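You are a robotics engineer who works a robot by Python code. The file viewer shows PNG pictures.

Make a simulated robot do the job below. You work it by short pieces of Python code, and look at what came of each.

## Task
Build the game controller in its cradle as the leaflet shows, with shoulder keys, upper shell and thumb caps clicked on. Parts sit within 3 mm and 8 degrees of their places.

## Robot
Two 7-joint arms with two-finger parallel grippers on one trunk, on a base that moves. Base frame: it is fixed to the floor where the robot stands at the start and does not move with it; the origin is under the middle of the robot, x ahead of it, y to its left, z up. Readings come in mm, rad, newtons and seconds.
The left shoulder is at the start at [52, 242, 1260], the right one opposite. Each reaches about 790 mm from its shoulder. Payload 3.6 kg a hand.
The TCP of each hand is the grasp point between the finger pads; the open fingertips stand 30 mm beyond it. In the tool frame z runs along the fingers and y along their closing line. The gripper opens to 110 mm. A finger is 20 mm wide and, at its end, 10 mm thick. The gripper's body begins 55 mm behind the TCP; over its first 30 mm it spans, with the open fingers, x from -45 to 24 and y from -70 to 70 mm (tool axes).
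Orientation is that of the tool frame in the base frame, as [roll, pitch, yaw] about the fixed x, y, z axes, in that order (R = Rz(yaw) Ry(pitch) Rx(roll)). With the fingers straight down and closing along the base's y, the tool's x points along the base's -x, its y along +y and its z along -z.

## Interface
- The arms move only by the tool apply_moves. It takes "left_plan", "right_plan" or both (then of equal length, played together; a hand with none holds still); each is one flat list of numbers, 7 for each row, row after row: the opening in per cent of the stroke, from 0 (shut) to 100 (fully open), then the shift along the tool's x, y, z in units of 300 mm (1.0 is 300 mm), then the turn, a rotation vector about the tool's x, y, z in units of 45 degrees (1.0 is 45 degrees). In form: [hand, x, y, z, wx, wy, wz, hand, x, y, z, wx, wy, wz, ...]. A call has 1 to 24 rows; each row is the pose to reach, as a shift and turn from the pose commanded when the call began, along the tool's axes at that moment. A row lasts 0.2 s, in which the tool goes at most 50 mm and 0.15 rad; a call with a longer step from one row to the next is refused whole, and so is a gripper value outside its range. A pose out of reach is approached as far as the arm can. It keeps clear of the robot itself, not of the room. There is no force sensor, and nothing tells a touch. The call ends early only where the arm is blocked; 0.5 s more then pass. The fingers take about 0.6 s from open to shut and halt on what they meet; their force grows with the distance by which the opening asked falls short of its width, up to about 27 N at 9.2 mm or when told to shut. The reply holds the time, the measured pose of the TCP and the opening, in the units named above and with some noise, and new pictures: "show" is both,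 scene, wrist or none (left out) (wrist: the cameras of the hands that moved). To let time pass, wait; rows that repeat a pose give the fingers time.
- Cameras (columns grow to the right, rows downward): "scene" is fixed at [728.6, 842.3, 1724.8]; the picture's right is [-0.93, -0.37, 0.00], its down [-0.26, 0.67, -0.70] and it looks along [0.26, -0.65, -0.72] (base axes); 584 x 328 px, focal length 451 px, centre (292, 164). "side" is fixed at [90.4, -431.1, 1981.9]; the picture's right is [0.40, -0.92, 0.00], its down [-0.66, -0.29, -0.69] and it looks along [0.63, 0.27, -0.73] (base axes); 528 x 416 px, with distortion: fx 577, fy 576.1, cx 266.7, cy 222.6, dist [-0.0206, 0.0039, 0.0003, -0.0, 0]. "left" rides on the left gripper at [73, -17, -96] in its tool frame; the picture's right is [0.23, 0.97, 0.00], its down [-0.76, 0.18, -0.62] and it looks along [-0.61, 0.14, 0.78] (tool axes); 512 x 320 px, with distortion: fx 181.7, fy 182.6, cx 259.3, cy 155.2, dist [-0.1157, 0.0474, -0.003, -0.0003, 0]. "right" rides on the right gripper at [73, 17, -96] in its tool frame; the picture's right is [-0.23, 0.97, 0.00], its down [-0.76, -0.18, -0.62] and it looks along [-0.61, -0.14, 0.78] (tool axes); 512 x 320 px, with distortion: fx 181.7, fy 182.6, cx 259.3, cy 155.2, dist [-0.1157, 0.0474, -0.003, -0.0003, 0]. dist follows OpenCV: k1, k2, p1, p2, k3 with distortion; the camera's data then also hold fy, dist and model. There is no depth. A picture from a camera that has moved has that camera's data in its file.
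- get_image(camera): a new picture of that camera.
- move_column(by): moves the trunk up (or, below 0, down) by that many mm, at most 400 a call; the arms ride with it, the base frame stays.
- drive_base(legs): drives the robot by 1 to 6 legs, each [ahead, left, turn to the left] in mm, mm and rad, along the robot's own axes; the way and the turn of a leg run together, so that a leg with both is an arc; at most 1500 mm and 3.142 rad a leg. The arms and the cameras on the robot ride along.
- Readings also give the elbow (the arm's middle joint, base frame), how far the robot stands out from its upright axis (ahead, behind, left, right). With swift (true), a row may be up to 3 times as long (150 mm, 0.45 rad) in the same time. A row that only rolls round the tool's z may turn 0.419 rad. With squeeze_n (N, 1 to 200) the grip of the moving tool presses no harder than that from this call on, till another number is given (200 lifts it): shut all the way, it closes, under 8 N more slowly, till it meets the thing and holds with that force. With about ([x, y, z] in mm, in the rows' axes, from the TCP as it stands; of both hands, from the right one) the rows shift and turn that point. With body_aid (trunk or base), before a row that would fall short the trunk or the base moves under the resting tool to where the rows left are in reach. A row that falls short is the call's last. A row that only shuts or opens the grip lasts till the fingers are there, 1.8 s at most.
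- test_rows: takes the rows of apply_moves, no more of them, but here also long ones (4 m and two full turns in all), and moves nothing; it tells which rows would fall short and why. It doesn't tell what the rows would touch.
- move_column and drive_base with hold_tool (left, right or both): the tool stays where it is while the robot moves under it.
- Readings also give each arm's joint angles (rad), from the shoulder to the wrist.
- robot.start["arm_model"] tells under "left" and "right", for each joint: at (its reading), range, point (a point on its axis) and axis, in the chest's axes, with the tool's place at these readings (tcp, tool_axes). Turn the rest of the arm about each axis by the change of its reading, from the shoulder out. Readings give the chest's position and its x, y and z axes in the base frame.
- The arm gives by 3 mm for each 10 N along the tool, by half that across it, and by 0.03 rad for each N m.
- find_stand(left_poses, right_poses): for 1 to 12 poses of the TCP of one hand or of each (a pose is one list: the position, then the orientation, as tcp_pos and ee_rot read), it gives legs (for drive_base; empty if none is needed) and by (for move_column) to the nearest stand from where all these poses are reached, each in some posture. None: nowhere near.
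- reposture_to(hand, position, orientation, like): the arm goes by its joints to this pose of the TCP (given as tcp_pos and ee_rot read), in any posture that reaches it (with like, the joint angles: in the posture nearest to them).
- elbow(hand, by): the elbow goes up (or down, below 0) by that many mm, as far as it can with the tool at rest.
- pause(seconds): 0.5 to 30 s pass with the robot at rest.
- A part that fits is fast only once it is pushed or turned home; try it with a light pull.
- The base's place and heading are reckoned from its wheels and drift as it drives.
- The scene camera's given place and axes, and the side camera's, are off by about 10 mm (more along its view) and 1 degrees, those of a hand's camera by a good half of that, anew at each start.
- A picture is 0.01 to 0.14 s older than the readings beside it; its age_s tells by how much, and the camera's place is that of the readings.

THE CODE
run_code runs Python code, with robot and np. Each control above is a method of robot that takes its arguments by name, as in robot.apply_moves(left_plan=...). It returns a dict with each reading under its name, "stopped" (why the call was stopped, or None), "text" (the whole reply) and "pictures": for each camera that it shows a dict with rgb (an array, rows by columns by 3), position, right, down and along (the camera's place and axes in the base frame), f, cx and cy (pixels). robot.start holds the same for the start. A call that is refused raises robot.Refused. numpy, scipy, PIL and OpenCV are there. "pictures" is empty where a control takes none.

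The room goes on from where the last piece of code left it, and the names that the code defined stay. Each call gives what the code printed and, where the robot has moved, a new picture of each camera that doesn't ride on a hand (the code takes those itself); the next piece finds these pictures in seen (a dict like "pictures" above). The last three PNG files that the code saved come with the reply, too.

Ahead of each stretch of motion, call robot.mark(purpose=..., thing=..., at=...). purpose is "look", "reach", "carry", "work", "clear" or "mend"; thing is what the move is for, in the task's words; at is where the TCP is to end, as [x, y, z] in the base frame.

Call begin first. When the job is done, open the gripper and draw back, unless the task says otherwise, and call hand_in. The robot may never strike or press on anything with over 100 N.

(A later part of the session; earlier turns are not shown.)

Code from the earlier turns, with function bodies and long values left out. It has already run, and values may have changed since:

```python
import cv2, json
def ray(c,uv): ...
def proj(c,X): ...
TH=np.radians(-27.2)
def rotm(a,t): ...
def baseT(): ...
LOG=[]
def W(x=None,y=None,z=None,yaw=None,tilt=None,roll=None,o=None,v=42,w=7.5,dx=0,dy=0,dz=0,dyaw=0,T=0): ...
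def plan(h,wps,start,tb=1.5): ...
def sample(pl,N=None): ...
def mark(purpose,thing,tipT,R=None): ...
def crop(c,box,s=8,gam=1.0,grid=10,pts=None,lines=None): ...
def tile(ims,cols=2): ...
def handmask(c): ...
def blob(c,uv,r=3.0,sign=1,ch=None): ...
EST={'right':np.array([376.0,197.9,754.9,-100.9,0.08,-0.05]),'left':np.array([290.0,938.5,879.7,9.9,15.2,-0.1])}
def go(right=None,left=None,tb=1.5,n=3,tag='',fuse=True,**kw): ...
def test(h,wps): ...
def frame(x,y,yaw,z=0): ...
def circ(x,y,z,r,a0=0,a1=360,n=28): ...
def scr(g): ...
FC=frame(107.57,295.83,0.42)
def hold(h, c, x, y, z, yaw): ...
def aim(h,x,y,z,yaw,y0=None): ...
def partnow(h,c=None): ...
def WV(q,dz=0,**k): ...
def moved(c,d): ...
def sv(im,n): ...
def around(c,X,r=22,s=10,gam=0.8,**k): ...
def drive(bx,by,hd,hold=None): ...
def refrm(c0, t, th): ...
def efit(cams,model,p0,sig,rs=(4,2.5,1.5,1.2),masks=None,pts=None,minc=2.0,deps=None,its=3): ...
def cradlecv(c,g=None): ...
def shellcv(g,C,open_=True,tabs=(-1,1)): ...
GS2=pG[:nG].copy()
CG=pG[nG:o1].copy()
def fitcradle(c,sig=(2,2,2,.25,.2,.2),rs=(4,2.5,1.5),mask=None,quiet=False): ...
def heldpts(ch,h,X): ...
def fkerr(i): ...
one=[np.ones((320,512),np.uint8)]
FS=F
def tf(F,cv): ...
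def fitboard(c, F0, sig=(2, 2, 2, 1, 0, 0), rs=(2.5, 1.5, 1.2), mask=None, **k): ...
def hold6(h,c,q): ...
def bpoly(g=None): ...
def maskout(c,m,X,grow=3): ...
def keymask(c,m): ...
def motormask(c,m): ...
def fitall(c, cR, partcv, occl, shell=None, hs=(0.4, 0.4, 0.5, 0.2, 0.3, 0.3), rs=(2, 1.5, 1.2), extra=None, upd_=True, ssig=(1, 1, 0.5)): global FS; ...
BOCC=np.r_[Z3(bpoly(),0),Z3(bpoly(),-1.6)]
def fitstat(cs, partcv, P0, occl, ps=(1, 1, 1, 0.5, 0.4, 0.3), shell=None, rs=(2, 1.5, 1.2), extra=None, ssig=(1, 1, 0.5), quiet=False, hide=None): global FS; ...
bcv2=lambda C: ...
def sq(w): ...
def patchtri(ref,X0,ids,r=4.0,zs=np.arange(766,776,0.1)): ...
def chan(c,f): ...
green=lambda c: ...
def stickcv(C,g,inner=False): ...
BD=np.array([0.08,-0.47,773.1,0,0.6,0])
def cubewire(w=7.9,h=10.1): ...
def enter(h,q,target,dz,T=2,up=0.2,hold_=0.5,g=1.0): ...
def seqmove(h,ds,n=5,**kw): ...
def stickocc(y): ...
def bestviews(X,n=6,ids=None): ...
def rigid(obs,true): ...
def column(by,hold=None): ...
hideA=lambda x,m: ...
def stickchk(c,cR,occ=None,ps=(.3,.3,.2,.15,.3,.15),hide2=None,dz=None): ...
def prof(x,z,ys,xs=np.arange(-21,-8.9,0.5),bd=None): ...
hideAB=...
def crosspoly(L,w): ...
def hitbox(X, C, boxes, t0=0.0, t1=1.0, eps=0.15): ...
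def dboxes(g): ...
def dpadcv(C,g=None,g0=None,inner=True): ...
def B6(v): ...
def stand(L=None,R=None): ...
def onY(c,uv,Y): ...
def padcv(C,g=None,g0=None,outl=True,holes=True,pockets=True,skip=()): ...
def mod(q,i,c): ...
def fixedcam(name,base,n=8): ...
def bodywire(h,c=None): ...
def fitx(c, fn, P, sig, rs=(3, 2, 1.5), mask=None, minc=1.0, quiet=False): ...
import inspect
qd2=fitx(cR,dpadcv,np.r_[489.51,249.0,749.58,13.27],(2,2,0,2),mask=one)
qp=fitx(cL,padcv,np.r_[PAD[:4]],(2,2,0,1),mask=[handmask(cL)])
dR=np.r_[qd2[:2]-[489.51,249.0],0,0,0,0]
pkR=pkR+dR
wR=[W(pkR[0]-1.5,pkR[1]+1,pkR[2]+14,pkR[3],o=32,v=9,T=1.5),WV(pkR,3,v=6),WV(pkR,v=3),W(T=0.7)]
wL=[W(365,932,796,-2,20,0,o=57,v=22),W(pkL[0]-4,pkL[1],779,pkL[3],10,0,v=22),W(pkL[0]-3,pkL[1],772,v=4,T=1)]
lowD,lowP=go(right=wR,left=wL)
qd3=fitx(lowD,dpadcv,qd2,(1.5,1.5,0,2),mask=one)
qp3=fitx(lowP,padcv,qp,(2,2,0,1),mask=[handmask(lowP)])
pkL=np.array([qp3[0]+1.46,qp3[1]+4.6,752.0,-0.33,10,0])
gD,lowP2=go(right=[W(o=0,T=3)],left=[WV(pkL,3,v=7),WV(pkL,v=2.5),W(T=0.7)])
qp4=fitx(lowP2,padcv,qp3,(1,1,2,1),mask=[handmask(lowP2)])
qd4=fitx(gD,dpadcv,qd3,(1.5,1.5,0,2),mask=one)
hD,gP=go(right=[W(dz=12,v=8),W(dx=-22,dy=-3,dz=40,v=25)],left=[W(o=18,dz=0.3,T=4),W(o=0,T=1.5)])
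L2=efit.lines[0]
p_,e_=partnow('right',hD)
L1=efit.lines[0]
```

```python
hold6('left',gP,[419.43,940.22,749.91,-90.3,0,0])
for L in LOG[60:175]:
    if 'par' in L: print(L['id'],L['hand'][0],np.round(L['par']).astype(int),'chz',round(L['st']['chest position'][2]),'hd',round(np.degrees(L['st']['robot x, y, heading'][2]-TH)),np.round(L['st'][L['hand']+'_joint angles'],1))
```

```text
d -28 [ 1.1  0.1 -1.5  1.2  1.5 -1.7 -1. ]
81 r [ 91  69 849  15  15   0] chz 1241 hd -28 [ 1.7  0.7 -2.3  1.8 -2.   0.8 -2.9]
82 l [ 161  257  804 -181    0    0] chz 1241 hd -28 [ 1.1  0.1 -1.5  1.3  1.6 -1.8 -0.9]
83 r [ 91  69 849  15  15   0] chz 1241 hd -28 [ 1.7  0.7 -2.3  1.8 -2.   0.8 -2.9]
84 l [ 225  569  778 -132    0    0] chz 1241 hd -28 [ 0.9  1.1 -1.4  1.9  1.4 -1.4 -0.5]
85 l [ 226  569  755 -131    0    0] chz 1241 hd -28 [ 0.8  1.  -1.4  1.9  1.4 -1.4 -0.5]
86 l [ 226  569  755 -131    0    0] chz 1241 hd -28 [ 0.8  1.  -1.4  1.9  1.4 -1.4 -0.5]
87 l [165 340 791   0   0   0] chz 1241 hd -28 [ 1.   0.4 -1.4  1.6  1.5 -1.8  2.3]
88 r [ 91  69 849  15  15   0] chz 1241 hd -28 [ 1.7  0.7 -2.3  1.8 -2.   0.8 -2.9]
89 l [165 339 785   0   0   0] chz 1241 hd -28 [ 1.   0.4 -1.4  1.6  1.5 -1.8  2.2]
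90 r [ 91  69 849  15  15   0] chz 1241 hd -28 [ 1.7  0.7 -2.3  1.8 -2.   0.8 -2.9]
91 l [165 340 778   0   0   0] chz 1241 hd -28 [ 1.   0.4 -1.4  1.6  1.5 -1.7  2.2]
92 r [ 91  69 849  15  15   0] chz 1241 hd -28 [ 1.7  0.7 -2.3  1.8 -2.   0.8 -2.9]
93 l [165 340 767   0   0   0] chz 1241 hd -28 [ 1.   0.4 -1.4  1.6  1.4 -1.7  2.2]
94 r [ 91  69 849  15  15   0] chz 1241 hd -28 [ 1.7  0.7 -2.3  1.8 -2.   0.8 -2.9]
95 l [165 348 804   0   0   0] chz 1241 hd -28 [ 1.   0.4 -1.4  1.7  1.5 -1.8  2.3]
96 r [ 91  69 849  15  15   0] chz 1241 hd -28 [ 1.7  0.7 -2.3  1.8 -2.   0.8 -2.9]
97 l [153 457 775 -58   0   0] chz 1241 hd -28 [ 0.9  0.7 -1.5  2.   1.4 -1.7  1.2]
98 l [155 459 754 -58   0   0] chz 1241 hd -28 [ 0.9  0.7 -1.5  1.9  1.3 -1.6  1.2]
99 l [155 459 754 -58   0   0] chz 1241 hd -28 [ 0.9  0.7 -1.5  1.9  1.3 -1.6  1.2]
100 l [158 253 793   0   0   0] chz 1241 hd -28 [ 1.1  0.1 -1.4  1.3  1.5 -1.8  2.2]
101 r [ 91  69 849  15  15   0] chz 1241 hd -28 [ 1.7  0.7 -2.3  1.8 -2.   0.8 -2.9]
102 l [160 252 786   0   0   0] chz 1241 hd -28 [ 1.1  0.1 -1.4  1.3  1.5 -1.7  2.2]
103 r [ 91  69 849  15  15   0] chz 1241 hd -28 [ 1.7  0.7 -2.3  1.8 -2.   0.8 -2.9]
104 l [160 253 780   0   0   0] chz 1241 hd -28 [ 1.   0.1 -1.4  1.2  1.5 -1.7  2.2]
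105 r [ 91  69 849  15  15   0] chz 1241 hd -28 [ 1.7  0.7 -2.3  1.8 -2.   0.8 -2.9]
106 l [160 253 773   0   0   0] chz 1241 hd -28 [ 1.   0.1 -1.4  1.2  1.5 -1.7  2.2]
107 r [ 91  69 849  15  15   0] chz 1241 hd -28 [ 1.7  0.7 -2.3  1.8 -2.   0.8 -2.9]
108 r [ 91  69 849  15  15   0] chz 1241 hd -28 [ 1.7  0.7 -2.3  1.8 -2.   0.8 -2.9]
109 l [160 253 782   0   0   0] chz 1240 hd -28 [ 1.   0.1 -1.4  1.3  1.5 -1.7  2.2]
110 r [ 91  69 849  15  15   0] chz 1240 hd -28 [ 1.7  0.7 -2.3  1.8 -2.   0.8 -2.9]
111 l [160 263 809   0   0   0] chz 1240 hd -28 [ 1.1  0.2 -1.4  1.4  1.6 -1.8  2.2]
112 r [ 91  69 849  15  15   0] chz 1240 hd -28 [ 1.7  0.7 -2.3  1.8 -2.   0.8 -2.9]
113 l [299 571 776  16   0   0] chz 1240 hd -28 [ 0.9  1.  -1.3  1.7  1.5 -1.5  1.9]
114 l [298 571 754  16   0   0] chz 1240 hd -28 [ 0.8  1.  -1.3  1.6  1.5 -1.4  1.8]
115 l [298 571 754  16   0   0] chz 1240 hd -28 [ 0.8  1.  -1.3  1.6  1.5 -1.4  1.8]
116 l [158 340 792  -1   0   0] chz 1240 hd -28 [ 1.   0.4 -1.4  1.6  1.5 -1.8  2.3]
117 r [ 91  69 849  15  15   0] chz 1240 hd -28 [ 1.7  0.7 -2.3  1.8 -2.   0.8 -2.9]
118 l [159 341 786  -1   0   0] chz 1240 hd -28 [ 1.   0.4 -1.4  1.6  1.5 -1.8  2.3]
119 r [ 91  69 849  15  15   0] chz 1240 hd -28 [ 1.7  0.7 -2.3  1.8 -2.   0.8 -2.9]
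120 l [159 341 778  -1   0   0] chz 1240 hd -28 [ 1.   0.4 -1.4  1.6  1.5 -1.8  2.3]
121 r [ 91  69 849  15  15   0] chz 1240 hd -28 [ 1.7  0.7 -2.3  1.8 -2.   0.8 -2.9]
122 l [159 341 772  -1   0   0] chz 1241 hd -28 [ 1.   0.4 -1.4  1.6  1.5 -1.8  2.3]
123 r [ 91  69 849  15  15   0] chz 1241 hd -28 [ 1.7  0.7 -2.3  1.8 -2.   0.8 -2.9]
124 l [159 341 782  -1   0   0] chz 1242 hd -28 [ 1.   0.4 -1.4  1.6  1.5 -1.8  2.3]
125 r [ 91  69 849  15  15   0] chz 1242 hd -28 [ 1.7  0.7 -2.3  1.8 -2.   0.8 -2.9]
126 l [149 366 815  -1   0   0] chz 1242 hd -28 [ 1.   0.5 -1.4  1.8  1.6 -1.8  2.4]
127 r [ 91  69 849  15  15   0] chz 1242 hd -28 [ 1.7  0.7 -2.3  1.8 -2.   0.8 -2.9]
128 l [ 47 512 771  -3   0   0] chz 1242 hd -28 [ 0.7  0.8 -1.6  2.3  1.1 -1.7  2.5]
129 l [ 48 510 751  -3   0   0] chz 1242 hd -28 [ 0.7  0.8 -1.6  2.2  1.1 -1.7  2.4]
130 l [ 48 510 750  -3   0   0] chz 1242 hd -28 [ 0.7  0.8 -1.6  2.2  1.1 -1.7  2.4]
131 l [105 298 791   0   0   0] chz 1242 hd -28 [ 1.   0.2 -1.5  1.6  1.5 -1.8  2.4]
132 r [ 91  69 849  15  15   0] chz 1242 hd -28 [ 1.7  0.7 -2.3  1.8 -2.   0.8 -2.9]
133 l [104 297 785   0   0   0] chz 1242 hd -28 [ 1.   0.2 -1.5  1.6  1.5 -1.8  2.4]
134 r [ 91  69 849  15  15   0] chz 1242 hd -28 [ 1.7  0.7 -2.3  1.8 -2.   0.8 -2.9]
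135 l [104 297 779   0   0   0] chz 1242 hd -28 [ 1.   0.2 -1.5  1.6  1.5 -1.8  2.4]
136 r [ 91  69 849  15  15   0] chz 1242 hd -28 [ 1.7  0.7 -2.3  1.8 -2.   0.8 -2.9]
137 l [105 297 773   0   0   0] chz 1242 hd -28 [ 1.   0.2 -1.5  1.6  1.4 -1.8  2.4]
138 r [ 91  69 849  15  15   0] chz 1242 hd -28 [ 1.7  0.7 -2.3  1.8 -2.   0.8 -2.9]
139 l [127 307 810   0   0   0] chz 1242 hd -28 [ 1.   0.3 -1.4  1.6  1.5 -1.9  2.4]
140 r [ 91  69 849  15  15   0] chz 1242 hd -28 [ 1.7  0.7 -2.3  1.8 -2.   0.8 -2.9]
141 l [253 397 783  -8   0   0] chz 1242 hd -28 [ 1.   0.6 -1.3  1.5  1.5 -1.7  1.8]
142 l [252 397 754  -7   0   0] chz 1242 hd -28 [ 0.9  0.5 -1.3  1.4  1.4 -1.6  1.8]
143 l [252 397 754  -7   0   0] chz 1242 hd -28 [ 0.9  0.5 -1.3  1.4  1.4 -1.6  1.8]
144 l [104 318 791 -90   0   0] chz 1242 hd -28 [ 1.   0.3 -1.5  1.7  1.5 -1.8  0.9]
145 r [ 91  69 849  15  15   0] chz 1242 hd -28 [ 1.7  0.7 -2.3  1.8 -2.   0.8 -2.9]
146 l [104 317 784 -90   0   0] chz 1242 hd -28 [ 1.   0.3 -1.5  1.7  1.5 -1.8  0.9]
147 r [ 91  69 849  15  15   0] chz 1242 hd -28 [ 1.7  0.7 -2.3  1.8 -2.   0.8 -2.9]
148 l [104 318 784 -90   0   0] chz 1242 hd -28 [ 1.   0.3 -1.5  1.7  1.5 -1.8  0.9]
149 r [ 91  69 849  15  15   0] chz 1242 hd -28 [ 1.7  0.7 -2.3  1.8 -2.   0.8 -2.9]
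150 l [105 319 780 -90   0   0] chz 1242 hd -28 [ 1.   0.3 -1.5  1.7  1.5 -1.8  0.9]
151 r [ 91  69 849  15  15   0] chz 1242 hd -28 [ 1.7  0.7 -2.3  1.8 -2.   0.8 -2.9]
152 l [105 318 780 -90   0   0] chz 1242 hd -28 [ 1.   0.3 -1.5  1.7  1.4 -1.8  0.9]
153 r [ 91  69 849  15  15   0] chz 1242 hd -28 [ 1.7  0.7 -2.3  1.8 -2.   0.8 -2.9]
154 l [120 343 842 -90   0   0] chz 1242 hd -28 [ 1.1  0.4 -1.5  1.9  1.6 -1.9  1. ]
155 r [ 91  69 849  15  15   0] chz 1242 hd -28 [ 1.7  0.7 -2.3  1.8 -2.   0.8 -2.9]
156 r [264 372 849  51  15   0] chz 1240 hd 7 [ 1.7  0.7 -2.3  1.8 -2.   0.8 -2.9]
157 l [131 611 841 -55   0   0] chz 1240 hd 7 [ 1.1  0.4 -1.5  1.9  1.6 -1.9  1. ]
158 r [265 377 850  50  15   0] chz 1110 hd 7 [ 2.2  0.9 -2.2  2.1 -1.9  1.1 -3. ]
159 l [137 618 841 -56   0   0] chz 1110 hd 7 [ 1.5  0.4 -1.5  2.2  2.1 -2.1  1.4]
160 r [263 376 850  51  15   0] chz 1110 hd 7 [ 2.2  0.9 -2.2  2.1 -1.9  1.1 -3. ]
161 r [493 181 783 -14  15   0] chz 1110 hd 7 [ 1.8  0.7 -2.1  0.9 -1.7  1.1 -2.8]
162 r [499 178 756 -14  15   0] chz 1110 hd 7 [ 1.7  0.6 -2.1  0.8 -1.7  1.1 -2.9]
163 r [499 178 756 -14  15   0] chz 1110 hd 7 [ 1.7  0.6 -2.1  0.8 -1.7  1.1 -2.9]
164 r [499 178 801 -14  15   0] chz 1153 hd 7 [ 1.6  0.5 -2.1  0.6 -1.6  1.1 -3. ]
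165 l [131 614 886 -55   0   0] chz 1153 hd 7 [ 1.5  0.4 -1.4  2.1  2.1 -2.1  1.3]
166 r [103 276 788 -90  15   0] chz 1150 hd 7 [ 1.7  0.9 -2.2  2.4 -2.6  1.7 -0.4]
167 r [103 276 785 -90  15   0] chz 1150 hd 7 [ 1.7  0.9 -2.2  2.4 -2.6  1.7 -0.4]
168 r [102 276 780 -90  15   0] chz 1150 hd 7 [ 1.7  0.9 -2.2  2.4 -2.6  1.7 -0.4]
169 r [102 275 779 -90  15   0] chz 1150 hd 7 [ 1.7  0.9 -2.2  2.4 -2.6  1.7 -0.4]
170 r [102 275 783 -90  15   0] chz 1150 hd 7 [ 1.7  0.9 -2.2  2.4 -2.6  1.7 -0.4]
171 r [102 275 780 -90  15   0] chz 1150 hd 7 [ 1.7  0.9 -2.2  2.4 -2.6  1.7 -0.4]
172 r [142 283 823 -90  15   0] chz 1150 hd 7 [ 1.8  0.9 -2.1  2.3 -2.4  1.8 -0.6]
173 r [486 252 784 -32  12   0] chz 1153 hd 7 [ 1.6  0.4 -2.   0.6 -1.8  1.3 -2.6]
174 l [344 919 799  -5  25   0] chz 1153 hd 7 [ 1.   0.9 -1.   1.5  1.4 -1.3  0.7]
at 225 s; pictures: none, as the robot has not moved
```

```python
def rel(v,H=(-236,472,-28.5),dz=0):
    b=baseT(); a=np.radians(b[2]-H[2]); R=np.array([[np.cos(a),-np.sin(a)],[np.sin(a),np.cos(a)]]); v=np.array(v,float).copy()
    v[:2]=R@(v[:2]-H[:2])+b[:2]; v[3]+=np.degrees(a); v[2]+=dz; return v
def tst(h,vs,H=None,dz=0):
    import io,contextlib
    with contextlib.redirect_stdout(io.StringIO()): r=test(h,[WV(rel(v,H,dz) if H else v) for v in vs])
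    return r['text']
Hm=(-236,472,-28.5)
print(rel([129.6,297.5,790,-270,10,0]),rel([0,150,849,-30,12,0]))
for H in (Hm,(-239,515,-23)):
  print(H)
  print('pad',tst('left',[[200,450,850,-150,10,0],[129.6,297.5,790,-270,10,0],[129.6,297.5,775,-270,10,0]],H))
  for yaw,t in((0,0),(0,20),(-30,20),(-60,20),(-90,20),(-180,20)):
    print('btn',yaw,t,tst('left',[[200,450,850,yaw,t,0],[127,232,800,yaw,t,0],[127,232,785,yaw,t,0]],H))
```

```text
[ 160.14  586.08  790.   -234.39   10.      0.  ] [140.66 390.7  849.     5.61  12.     0.  ]
(-236, 472, -28.5)
pad every row is in reach
btn 0 0 every row is in reach
btn 0 20 every row is in reach
btn -30 20 left hand would fall short: row 10 (row 10: joint 4 at its end (1 is at the shoulder); short by 15.0 mm and 0.017 rad; another posture of the arm reaches the last pose; with body_aid the robot looks for a place from which the rows are in reach)
btn -60 20 left hand would fall short: row 10 (row 10: joint 4 at its end (1 is at the shoulder); short by 22.0 mm and 0.017 rad; another posture of the arm reaches the last pose; with body_aid the robot looks for a place from which the rows are in reach)
btn -90 20 every row is in reach
btn -180 20 every row is in reach
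(-239, 515, -23)
pad every row is in reach
btn 0 0 every row is in reach
btn 0 20 every row is in reach
btn -30 20 every row is in reach
btn -60 20 every row is in reach
btn -90 20 every row is in reach
btn -180 20 every row is in reach
at 225 s; pictures: scene, side
```

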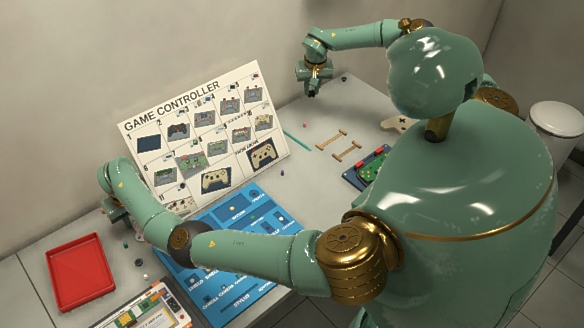

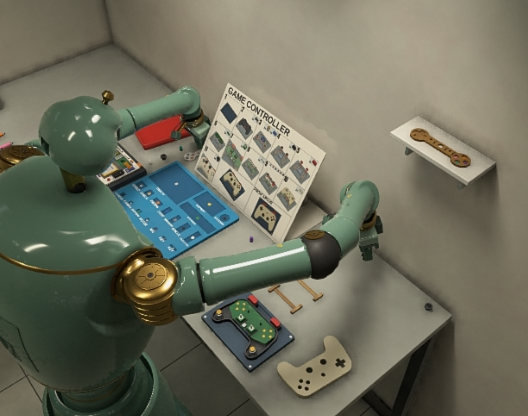

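```python
am=robot.start['arm_model']['left']; print(am)
def short(t): 
    return 'ok' if 'every row' in t else 'NO '+t[t.find('('):][:110]
for hd in(-23,-17,-12):
  H=(-239,515,hd); print(H)
  print(' pad',short(tst('left',[[200,450,850,-150,10,0],[129.6,297.5,790,-270,10,0],[129.6,297.5,775,-270,10,0]],H)))
  for yaw,t in((0,0),(0,20),(-90,20)):
    print(' btn',yaw,t,short(tst('left',[[200,450,850,yaw,t,0],[127,232,800,yaw,t,0],[127,232,785,yaw,t,0]],H)))
  for t in(10,20,30): print(' orange',t,short(tst('left',[[300,950,830,0,t,0],[505,975,790,15,t,0],[505,975,760,15,t,0]],H)))
  for t in(0,20): print(' pink L',t,short(tst('left',[[250,450,830,0,t,0],[411,326,790,-35,t,0],[411,326,760,-35,t,0]],H)))
  print(' dpad R',short(tst('right',[[100,150,850,-45,12,0],[127,348,810,-45,12,0],[127,348,787,-45,12,0]],H)))
  print(' view R',short(tst('right',[[100,150,850,-30,12,0],[0,150,849,-30,12,0]],H)))
  for t in(0,20): print(' pink R',t,short(tst('right',[[250,250,830,0,t,0],[411,326,790,0,t,0],[411,326,760,0,t,0]],H)))
  for t in(15,30): print(' capA R',t,short(tst('right',[[300,100,830,-20,t,0],[500,48,790,-20,t,0],[500,48,760,-20,t,0]],H)))
```

```text
{'at': [1.20707, 0.79517, -1.12417, 1.77971, 2.03942, -2.16246, 1.64427], 'range': [[-1.15192, 2.96706], [-0.40143, 2.56563], [-2.56563, 2.56563], [0.03491, 2.51327], [-2.86234, 2.86234], [-2.86234, 2.86234], [-3.00197, 3.00197]], 'point': [[19.3, 173.6, 0.2], [19.3, 241.7, 0.2], [80.5, 308.5, -23.1], [245.5, 446.0, -72.3], [324.3, 392.0, -57.8], [442.5, 242.0, -14.2], [447.4, 242.0, -69.0]], 'axis': [[0.0, -1.0, 0.0], [0.3553, 0.0, 0.9348], [-0.6545, -0.714, 0.2487], [-0.0322, -0.3023, -0.9527], [-0.6033, 0.7658, -0.2226], [-0.9048, 0.0628, 0.4211], [-0.0892, -0.0001, 0.996]], 'slides': [False, False, False, False, False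, False, False], 'tcp': [459.4, 242.0, -203.4], 'tool_axes': [[-0.996, -0.0009, -0.0892], [-0.0009, 1.0, 0.0], [0.0892, 0.0001, -0.996]]}
(-239, 515, -23)
 pad ok
 btn 0 0 ok
 btn 0 20 ok
 btn -90 20 ok
 orange 10 ok
 orange 20 ok
 orange 30 ok
 pink L 0 ok
 pink L 20 ok
 dpad R ok
 view R NO (row 10: joint 4 at its end (1 is at the shoulder); short by 15.0 mm and 0.0 rad; the last pose is in reach wi
 pink R 0 NO (row 11: joint 7 at its end (1 is at the shoulder); short by 10.0 mm and 0.0 rad; the last pose is in reach wi
 pink R 20 ok
 capA R 15 NO (row 9: joint 7 at its end (1 is at the shoulder); short by 26.0 mm and 0.0 rad; no clear posture reaches the 
 capA R 30 NO (row 11: joint 7 at its end (1 is at the shoulder); short by 10.0 mm and 0.0 rad; the last pose is in reach wi
(-239, 515, -17)
 pad ok
 btn 0 0 ok
 btn 0 20 ok
 btn -90 20 ok
 orange 10 ok
 orange 20 ok
 orange 30 ok
 pink L 0 NO (row 15: the arm is stretched; short by 23.0 mm and 0.052 rad; the last pose is in reach with the trunk moved 
 pink L 20 ok
 dpad R ok
 view R NO (row 9: joint 4 at its end (1 is at the shoulder); short by 10.0 mm and 0.0 rad; the last pose is in reach wit
 pink R 0 NO (row 12: joint 7 at its end (1 is at the shoulder); short by 21.0 mm and 0.0 rad; the last pose is in reach wi
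 pink R 20 ok
 capA R 15 NO (row 9: joint 7 at its end (1 is at the shoulder); short by 12.0 mm and 0.0 rad; the last pose is in reach wit
 capA R 30 NO (row 11: joint 7 at its end (1 is at the shoulder); short by 22.0 mm and 0.0 rad; the last pose is in reach wi
(-239, 515, -12)
 pad ok
 btn 0 0 NO (row 18: joint 2 at its end (1 is at the shoulder); short by 7.0 mm and 0.0 rad; the last pose is in reach wit
 btn 0 20 NO (row 17: joint 2 at its end (1 is at the shoulder); short by 12.0 mm and 0.0 rad; no clear posture reaches the
 btn -90 20 ok
 orange 10 NO (row 15: the arm is stretched; short by 10.0 mm and 0.0 rad; the last pose is in reach with the trunk moved by
 orange 20 ok
 orange 30 ok
 pink L 0 NO (row 14: the arm is stretched; short by 17.0 mm and 0.052 rad; the last pose is in reach with the trunk moved 
 pink L 20 ok
 dpad R ok
 view R NO (row 9: joint 4 at its end (1 is at the shoulder); short by 29.0 mm and 0.0 rad; the last pose is in reach wit
 pink R 0 NO (row 12: joint 7 at its end (1 is at the shoulder); short by 30.0 mm and 0.0 rad; the last pose is in reach wi
 pink R 20 ok
 capA R 15 NO (row 9: joint 7 at its end (1 is at the shoulder); short by 29.0 mm and 0.0 rad; the last pose is in reach wit
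 capA R 30 NO (row 11: joint 7 at its end (1 is at the shoulder); short by 28.0 mm and 0.0 rad; the last pose is in reach wi
at 225 s; pictures: scene, side
```

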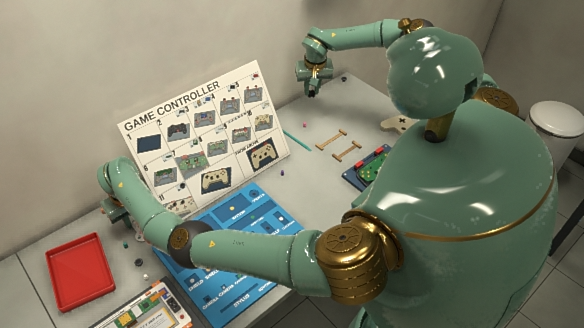

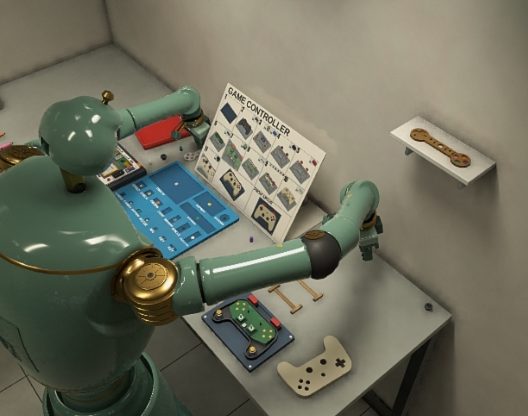

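```python
HM=(-239,515,-20)
for yaw,t in((-35,25),(-50,25),(-50,35),(-65,25)): print(' capA R',yaw,t,short(tst('right',[[300,100,830,yaw,t,0],[500,48,790,yaw,t,0],[500,48,760,yaw,t,0]],HM)))
tL=rel([135,312,832,-270,10,0],HM); tR=rel([125,70,850,-45,12,0],HM); print(tL,tR)
e=EST['left']
wL=[W(dz=14,dx=-1,v=7),W(e[0]-20,e[1]+3,795,v=20),W(300,932,812,-5,v=36),W(215,850,826,-45,v=40,w=8.2),W(170,640,832,-150,w=8.2),WV(tL,w=8.2)]
wR=[WV(tR,v=25)]
test('left',wL); test('right',wR); print(len(sample(plan('left',wL,EST['left']))))
```

```text
capA R -35 25 NO (row 8: the arm is stretched; short by 9.0 mm and 0.0 rad; the last pose is in reach with the trunk moved by -
 capA R -50 25 NO (row 8: the arm is stretched; short by 21.0 mm and 0.0 rad; the last pose is in reach with the trunk moved by 
 capA R -50 35 NO (row 9: the arm is stretched; short by 40.0 mm and 0.0 rad; the last pose is in reach with the trunk moved by 
 capA R -65 25 NO (row 8: the arm is stretched; short by 38.0 mm and 0.0 rad; no clear posture reaches the last pose from here; 
[ 186.72  504.81  832.   -242.89   10.      0.  ] [288.09 284.84 850.   -17.89  12.     0.  ]
left 24 every row is in reach
right 9 every row is in reach
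38
at 225 s; pictures: scene, side
```

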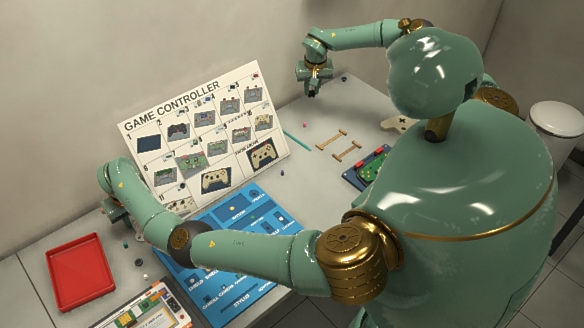

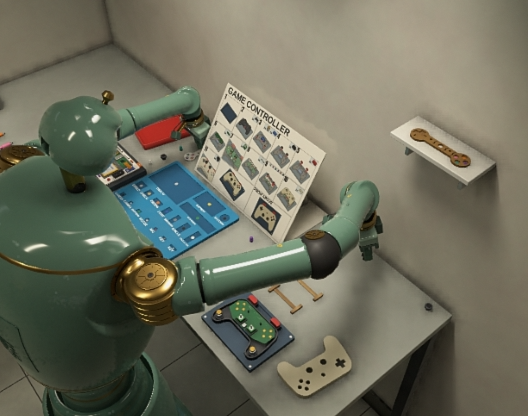

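```python
mark('carry','silicone pad',tL)
hP=go(left=[W(dz=12,dx=-1,v=7),W(e[0]-25,e[1]+3,790,v=20)])
p_,e_=partnow('left',hP); print(p_,e_)
q=fitx(hP,padcv,np.r_[p_,e_],(1,1,1,1,.5,2),mask=[handmask(hP)]); 
sv(crop(hP,(130,0,390,230),4,lines=efit.lines[0]),'a.png')
```

```text
left #183 t=226.6 rows=5 est [395.34 932.31 790.15  -0.18  10.03  -0.03] meas-pred [-0.35 -0.65  0.63  0.13  0.14 -0.08] open 19.6 q [ 1.36  0.6  -0.99  1.    1.61 -1.75  0.7 ] chz 1109.6
[394.34 943.06 788.09] [-90.27  -0.02   0.04]
part [394.33 943.04 788.16 -90.27  -0.25   0.31] sd [0.08 0.07 0.11 0.08 0.29 0.1 ] n=148 med=0.12px
at 227 s; pictures: scene, side, a.png
```

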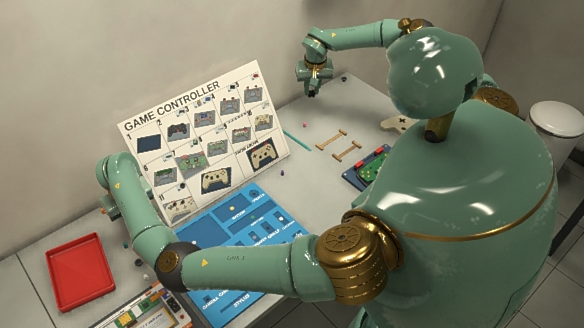

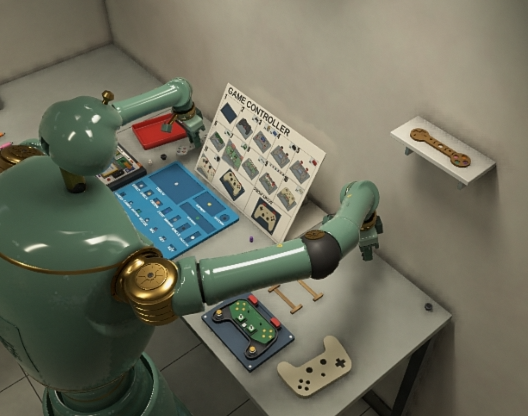

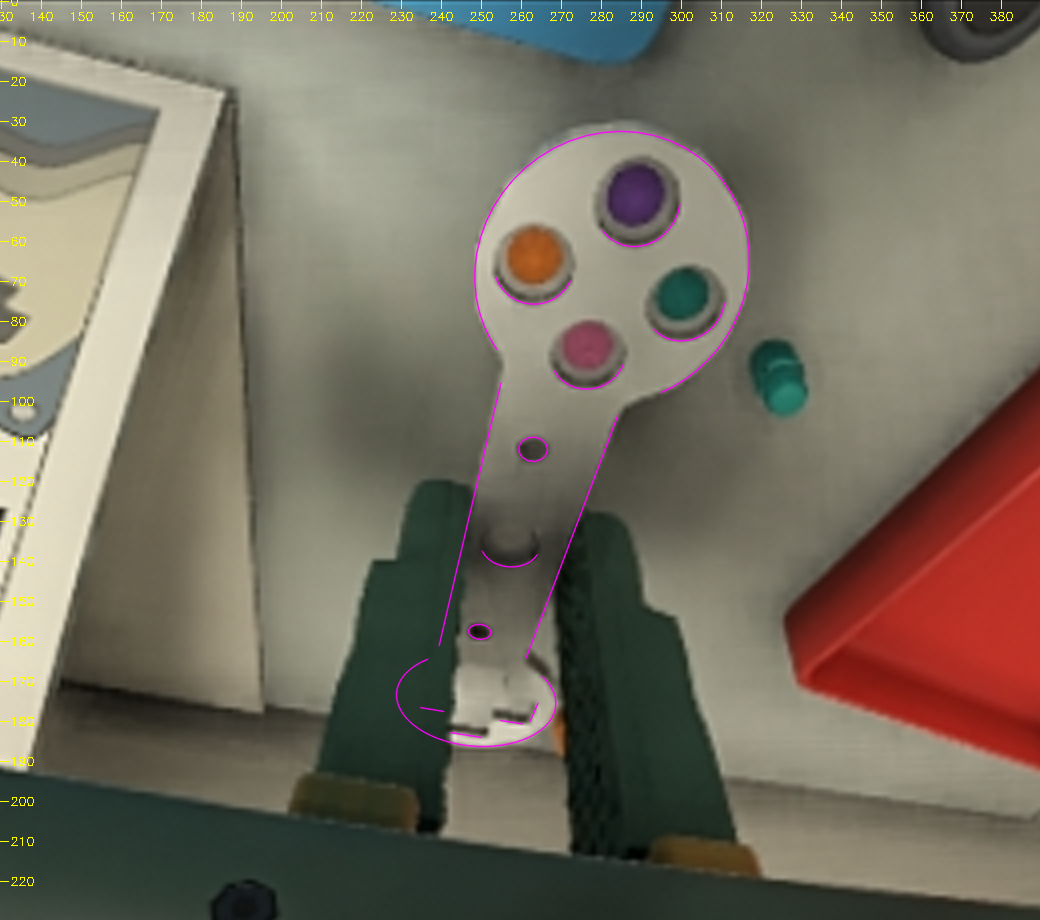

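```python
wL=[W(300,932,812,-6,v=36),W(215,850,826,-45,v=40,w=8.2),W(170,640,832,-150,w=8.2),WV(tL,w=8.2)]
mark('carry','silicone pad',tL)
cR,cL=go(right=[WV(tR,v=16)],left=wL)
if abs(cL['dev'][:3]).max()<5:
    mark('carry','silicone pad',[135,312,832,-270,10,0])
    o=drive(*HM); cL,cR=o['left'],o['right']
    sv(tile([cv2.resize(x['rgb'],None,fx=2.5,fy=2.5,interpolation=cv2.INTER_CUBIC) for x in(cL,cR)],1),'a.png')
```

```text
right #184 t=234.3 rows=34 est [288.22 284.09 850.2  -17.89  11.98  -0.14] meas-pred [ 0.25 -1.51  0.4   0.01 -0.04 -0.27] open 22.1 q [ 2.15  1.   -2.13  2.09 -2.18  1.48 -2.04] chz 1108.1
left #185 t=234.3 rows=34 est [ 185.16  505.11  829.98 -242.98   10.02   -0.17] meas-pred [-1.72  0.34 -2.24 -0.1   0.02 -0.19] open 19.6 q [ 1.48 -0.07 -1.41  1.54  2.24 -2.44 -1.85] chz 1108.1
right #186 [133.43  74.88 849.12 -44.07  12.09   0.07] moved [-154.79 -209.22   -1.08  -26.18    0.11    0.22] open 22.1 [ 2.15  1.   -2.13  2.09 -2.18  1.47 -2.04]
left #187 [ 138.18  320.93  831.27 -269.09   10.06   -0.28] moved [ -46.99 -184.19    1.29  -26.11    0.05   -0.1 ] open 19.6 [ 1.48 -0.07 -1.41  1.54  2.24 -2.44 -1.85]
t 236.1 chest [-157.61  486.67 1107.7 ] base [-234.9  510.5  -19.6]
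at 236 s; pictures: scene, side, a.png
```

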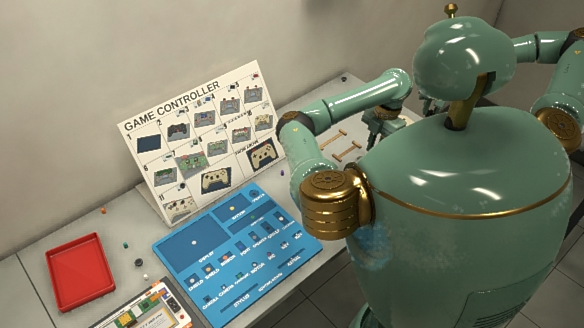

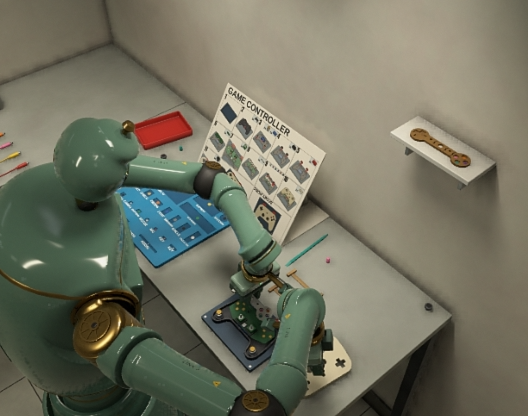

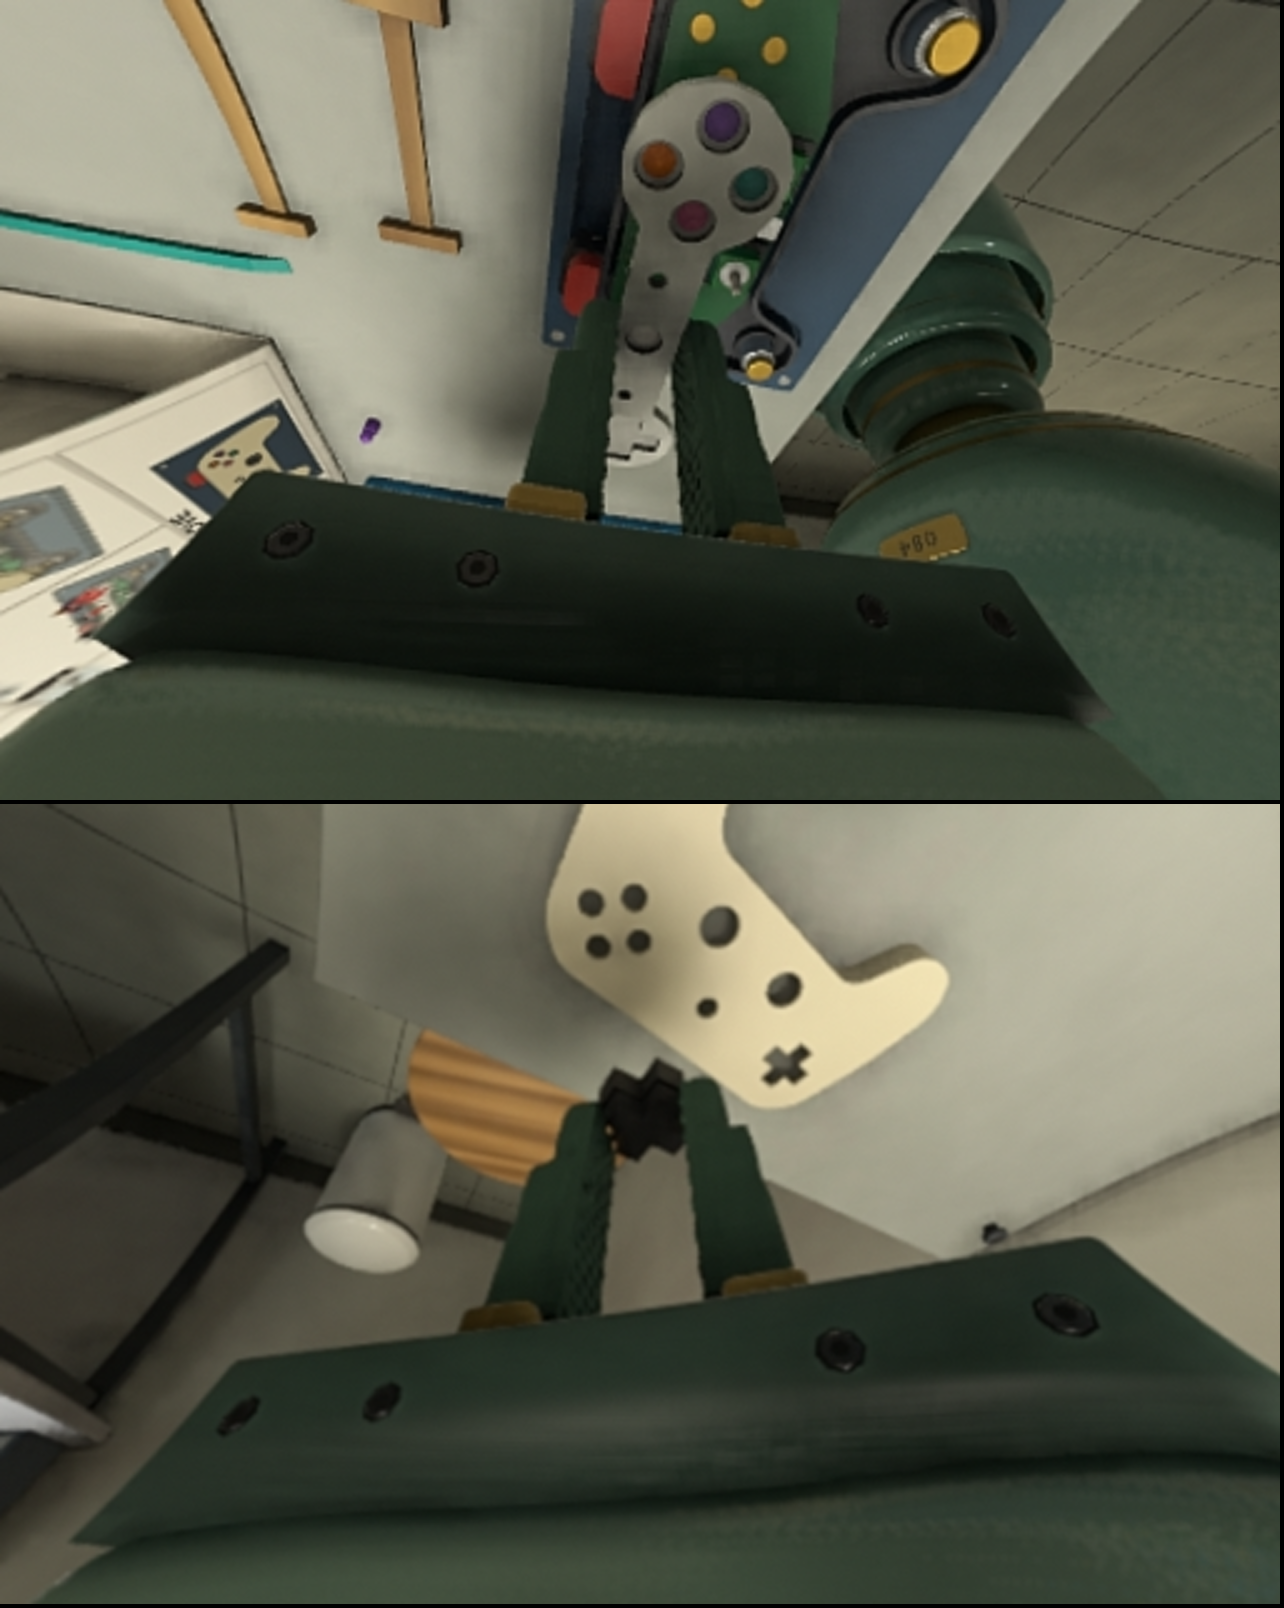

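```python
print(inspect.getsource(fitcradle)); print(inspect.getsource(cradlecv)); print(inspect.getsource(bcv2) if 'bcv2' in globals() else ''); print(BOCC); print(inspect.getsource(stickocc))
ls=[proj(cL,x[0]) for x in cradlecv(cL)]+[proj(cL,FS(x[0])) for x in shellcv(GS2,FS.inv(cL['position']),open_=False,tabs=())]
sv(crop(cL,(60,0,460,200),4.5 if 0 else 4,lines=ls,pts=proj(cL,[(305.5,359.2,757),(238,351.2,757)])),'a.png')
```

```text
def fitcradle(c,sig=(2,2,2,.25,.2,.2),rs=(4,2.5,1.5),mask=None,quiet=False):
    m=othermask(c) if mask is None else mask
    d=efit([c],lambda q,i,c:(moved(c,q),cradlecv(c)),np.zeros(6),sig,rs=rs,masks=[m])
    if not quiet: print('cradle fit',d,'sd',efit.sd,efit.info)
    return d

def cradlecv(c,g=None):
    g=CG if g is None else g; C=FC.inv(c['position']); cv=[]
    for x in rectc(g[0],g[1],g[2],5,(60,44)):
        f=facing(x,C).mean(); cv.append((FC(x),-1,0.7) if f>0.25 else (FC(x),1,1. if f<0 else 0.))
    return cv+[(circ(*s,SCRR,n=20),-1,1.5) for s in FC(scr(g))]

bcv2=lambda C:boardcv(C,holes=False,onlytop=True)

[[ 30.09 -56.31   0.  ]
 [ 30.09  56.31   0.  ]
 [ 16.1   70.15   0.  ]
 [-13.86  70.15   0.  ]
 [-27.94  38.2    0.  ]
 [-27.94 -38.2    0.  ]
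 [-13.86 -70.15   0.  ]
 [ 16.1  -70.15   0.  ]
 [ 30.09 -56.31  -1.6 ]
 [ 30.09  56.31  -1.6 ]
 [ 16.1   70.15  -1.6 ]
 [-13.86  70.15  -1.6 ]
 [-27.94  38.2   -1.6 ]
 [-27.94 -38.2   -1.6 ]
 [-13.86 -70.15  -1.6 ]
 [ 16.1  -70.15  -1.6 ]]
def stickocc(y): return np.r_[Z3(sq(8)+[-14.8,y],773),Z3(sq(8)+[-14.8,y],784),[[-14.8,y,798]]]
at 236 s; pictures: a.png
```

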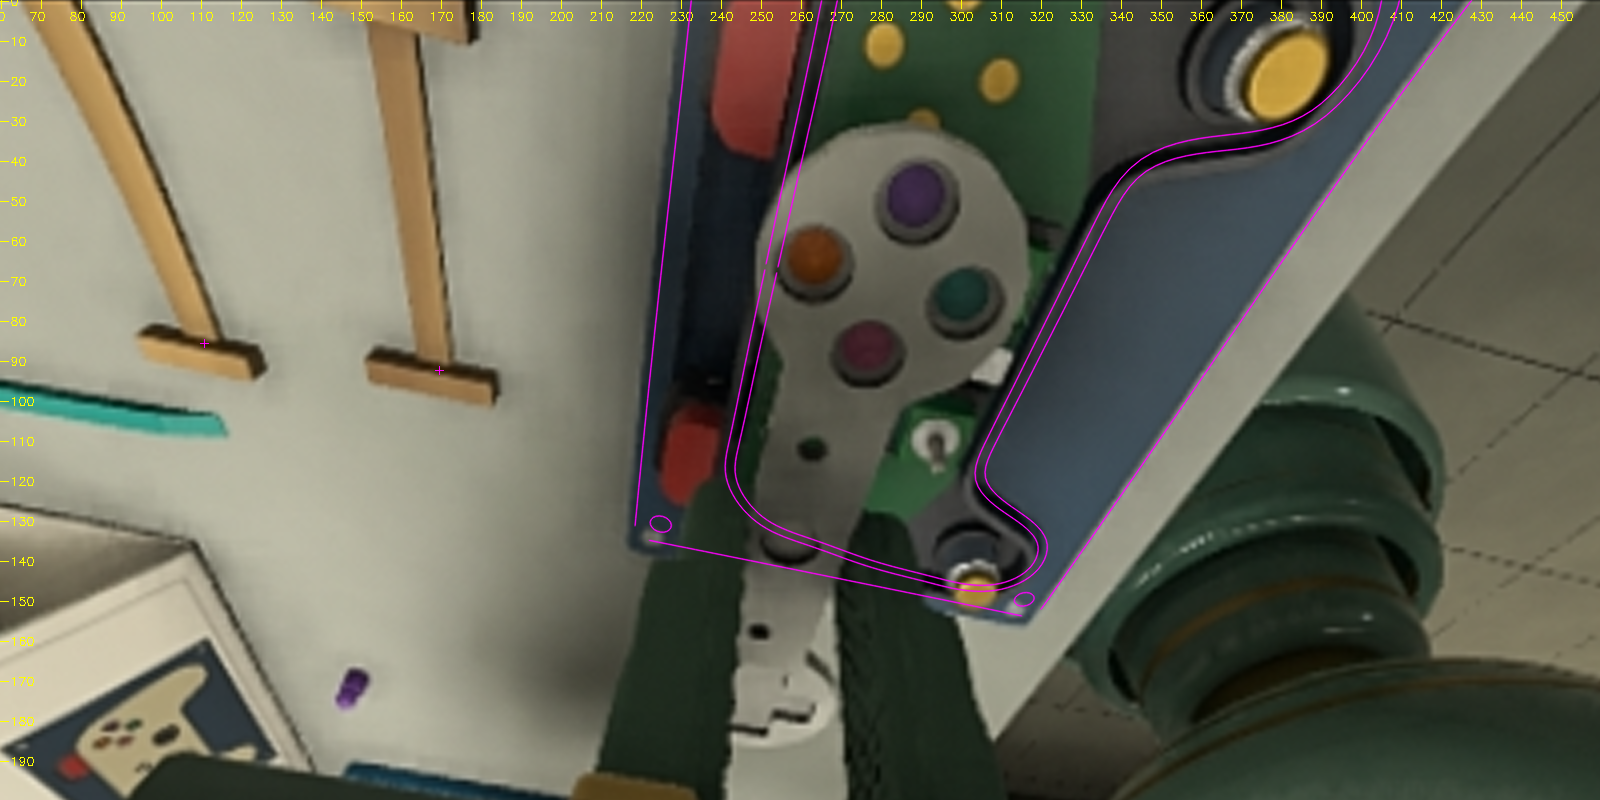

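```python
def onplane(c,uv,z):
    v=ray(c,uv)[0]; p=np.array(c['position']); return p+v*(z-p[2])/v[2]
S=FC(scr(CG)); print(S)
uv=[blob(cL,(222.7,134),2.2),blob(cL,(313.5,151.8),2.0),(109.8,88.3),(168,94.5)]
obs=[onplane(cL,uv[0],762.2),onplane(cL,uv[1],762.2),onplane(cL,uv[2],757),onplane(cL,uv[3],757)]
true=[S[np.argmin(np.linalg.norm(S-obs[0],axis=1))],S[np.argmin(np.linalg.norm(S-obs[1],axis=1))],(305.5,359.2,757),(238,351.2,757)]
print(np.array(obs),np.array(true)); rg=rigid(obs,true)
# refine with the full edge fit
POCC=np.r_[[[x,y,z] for x in(-11,29) for y in(-72,72) for z in(0,5)]]
def padmask(c,m,ch=None,h='left',grow=2):
    ch=c if ch is None else ch
    for X in(np.r_[circ(9,52.1,0,19.6),circ(9,52.1,5,19.6)],np.r_[circ(9,-52.1,0,19.6),circ(9,-52.1,5,19.6)],[[x,y,z] for x in(1,21) for y in(-40,40) for z in(0,5)]):
        m=maskout(c,m,heldpts(ch,h,X),grow)
    return m
c0,t,th=rg; Rz=rotm([0,0,1],np.radians(th))[:2,:2]; d0=np.r_[Rz@(cL['par'][:2]-c0)+c0+t-cL['par'][:2],0,th,0,0]; print(d0)
cx=moved(cL,d0); hd=lambda x,m:padmask(x,hideAB(x,m))
bd=fitstat([cx],bcv2,BD,BOCC,ps=(.3,.3,.2,.15,.3,.15),hide=hd); a=fitstat.cams[0]
sv(crop(cL,(160,0,460,200),5,lines=efit.lines[0]+efit.lines[1]),'a.png')
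```

```text
[[171.1  206.23 762.3 ]
 [ 45.36 205.31 762.3 ]
 [169.78 386.35 762.3 ]
 [ 44.04 385.43 762.3 ]]
[[171.7  392.83 762.2 ]
 [ 44.93 390.95 762.2 ]
 [307.87 363.31 757.  ]
 [239.9  354.7  757.  ]] [[169.78 386.35 762.3 ]
 [ 44.04 385.43 762.3 ]
 [305.5  359.2  757.  ]
 [238.   351.2  757.  ]]
rigid [191.1  375.45] [-1.77 -4.9 ] 0.38827285309240595 res [[0.0, 1.4], [-1.0, -0.4], [0.7, -0.0], [0.3, -1.1]]
[-1.4  -5.26  0.    0.39  0.    0.  ]
err [-1.93 -3.83 -1.68 -0.1  -0.   -0.03] shell [10.76  1.03] -0.06 part in shell [  0.49  -0.46 773.07   0.23   0.63   0.05] n=332 med=0.10px
at 236 s; pictures: a.png
```

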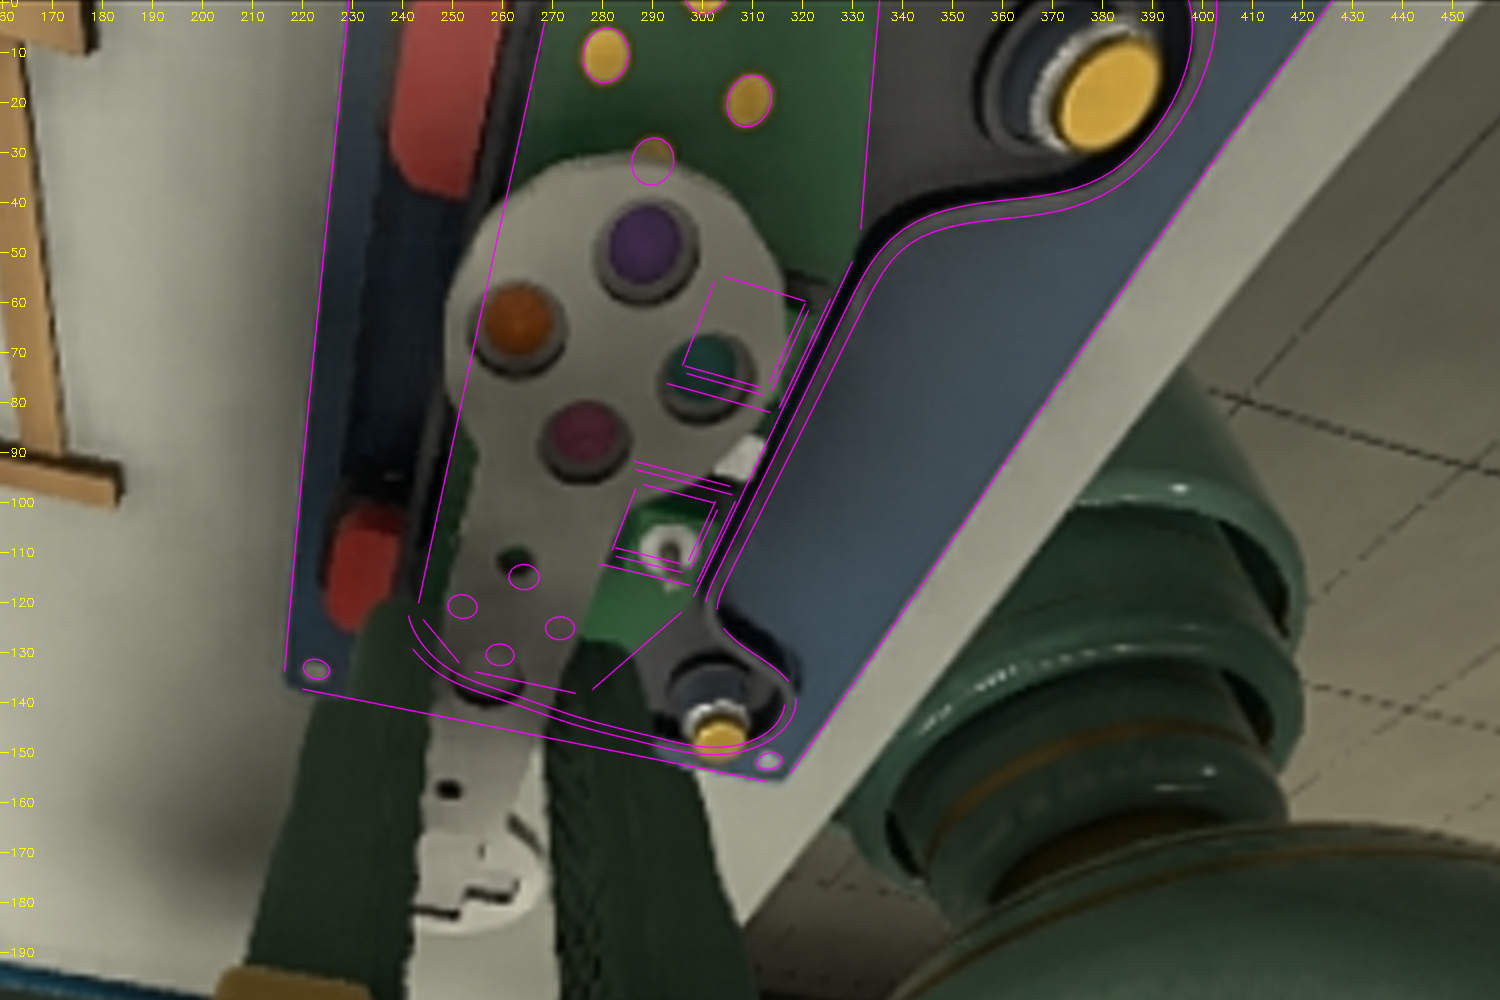

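```python
refrm(cL['par'][:2],np.array([-1.93,-3.83]),-0.1)
def onboard(x,y,z,bd_=None):
    b=BD if bd_ is None else bd_; return FS(frame(b[0],b[1],b[3])([[x,y,z]]))[0]
bdm=(np.array(BD)+bd)/2
o_=onboard(0,0,783.6,bdm); v=aim('left',*o_,FS.a[2]+bdm[3]); print(o_,v,EST['left'])
v[2]+=0.8
mark('carry','silicone pad',v)
c=go(left=[W(v[0]+1,v[1]+2,v[2]+22,*v[3:],v=16),WV(v,4,v=9),WV(v,v=3),W(T=0.7)])
def padchk(c,cR=None):
    h=c['hand']; dz=(c['dev'][2]-(c['par'][2]-c['pred'][2])); c0=moved(c,[0,0,dz-1.2]) if dz>1.8 else c
    bd=fitstat([c0],bcv2,BD,BOCC,ps=(.3,.3,.2,.15,.3,.15),hide=lambda x,m:padmask(x,hideAB(x,m))); a=fitstat.cams[0]; L=efit.lines[0]+efit.lines[1]
    p_,e_=partnow(h,a); q=fitx(a,padcv,np.r_[p_,e_],(1,1,.3,1,.3,2),mask=[handmask(a)],quiet=True); L=L+efit.lines[0]; print('   held change',q-np.r_[p_,e_],efit.info)
    qb=frame(bd[0],bd[1],bd[3]).inv(FS.inv(p_)); print('   pad on board',qb,'ypr',e_-[FS.a[2]+bd[3],0,0],'fk',fkerr(c['id'])[:3]); padchk.bd=bd; padchk.L=L
    return a,qb
a,qb=padchk(c)
pins=[proj(a,FS(frame(*padchk.bd[[0,1,3]])(circ(13.05,y,780.3,1.2)))) for y in(26,-22.1)]
sv(crop(c,(170,0,410,200),6,gam=.8,lines=padchk.L+[(p,1) for p in pins]),'a.png')
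```

```text
[118.61 296.48 783.6 ] [ 129.35  297.62  785.66 -269.44   10.     -0.01] [ 136.25  317.1   831.27 -269.19   10.06   -0.28]
left #188 t=237.9 rows=8 est [ 129.08  297.42  786.69 -269.26   10.06   -0.12] meas-pred [-0.52 -0.38  0.46  0.35  0.12 -0.21] open 19.6 q [ 1.35 -0.14 -1.4   1.41  2.05 -2.41 -1.95] chz 1107.7
err [ 0.53 -0.14 -2.35  0.13  0.05  0.09] shell [11.07  0.2 ] -0.36 part in shell [  0.51  -0.42 772.93   0.13   0.43   0.06] n=278 med=0.12px
   held change [ 0.02 -0.06  0.11  0.02 -0.04  0.11] n=143 med=0.13px
   pad on board [ -0.27   0.39 782.28] ypr [ 0.6  -0.03  0.11] fk [-0.86 -0.14  0.74]
at 238 s; pictures: scene, side, a.png
```

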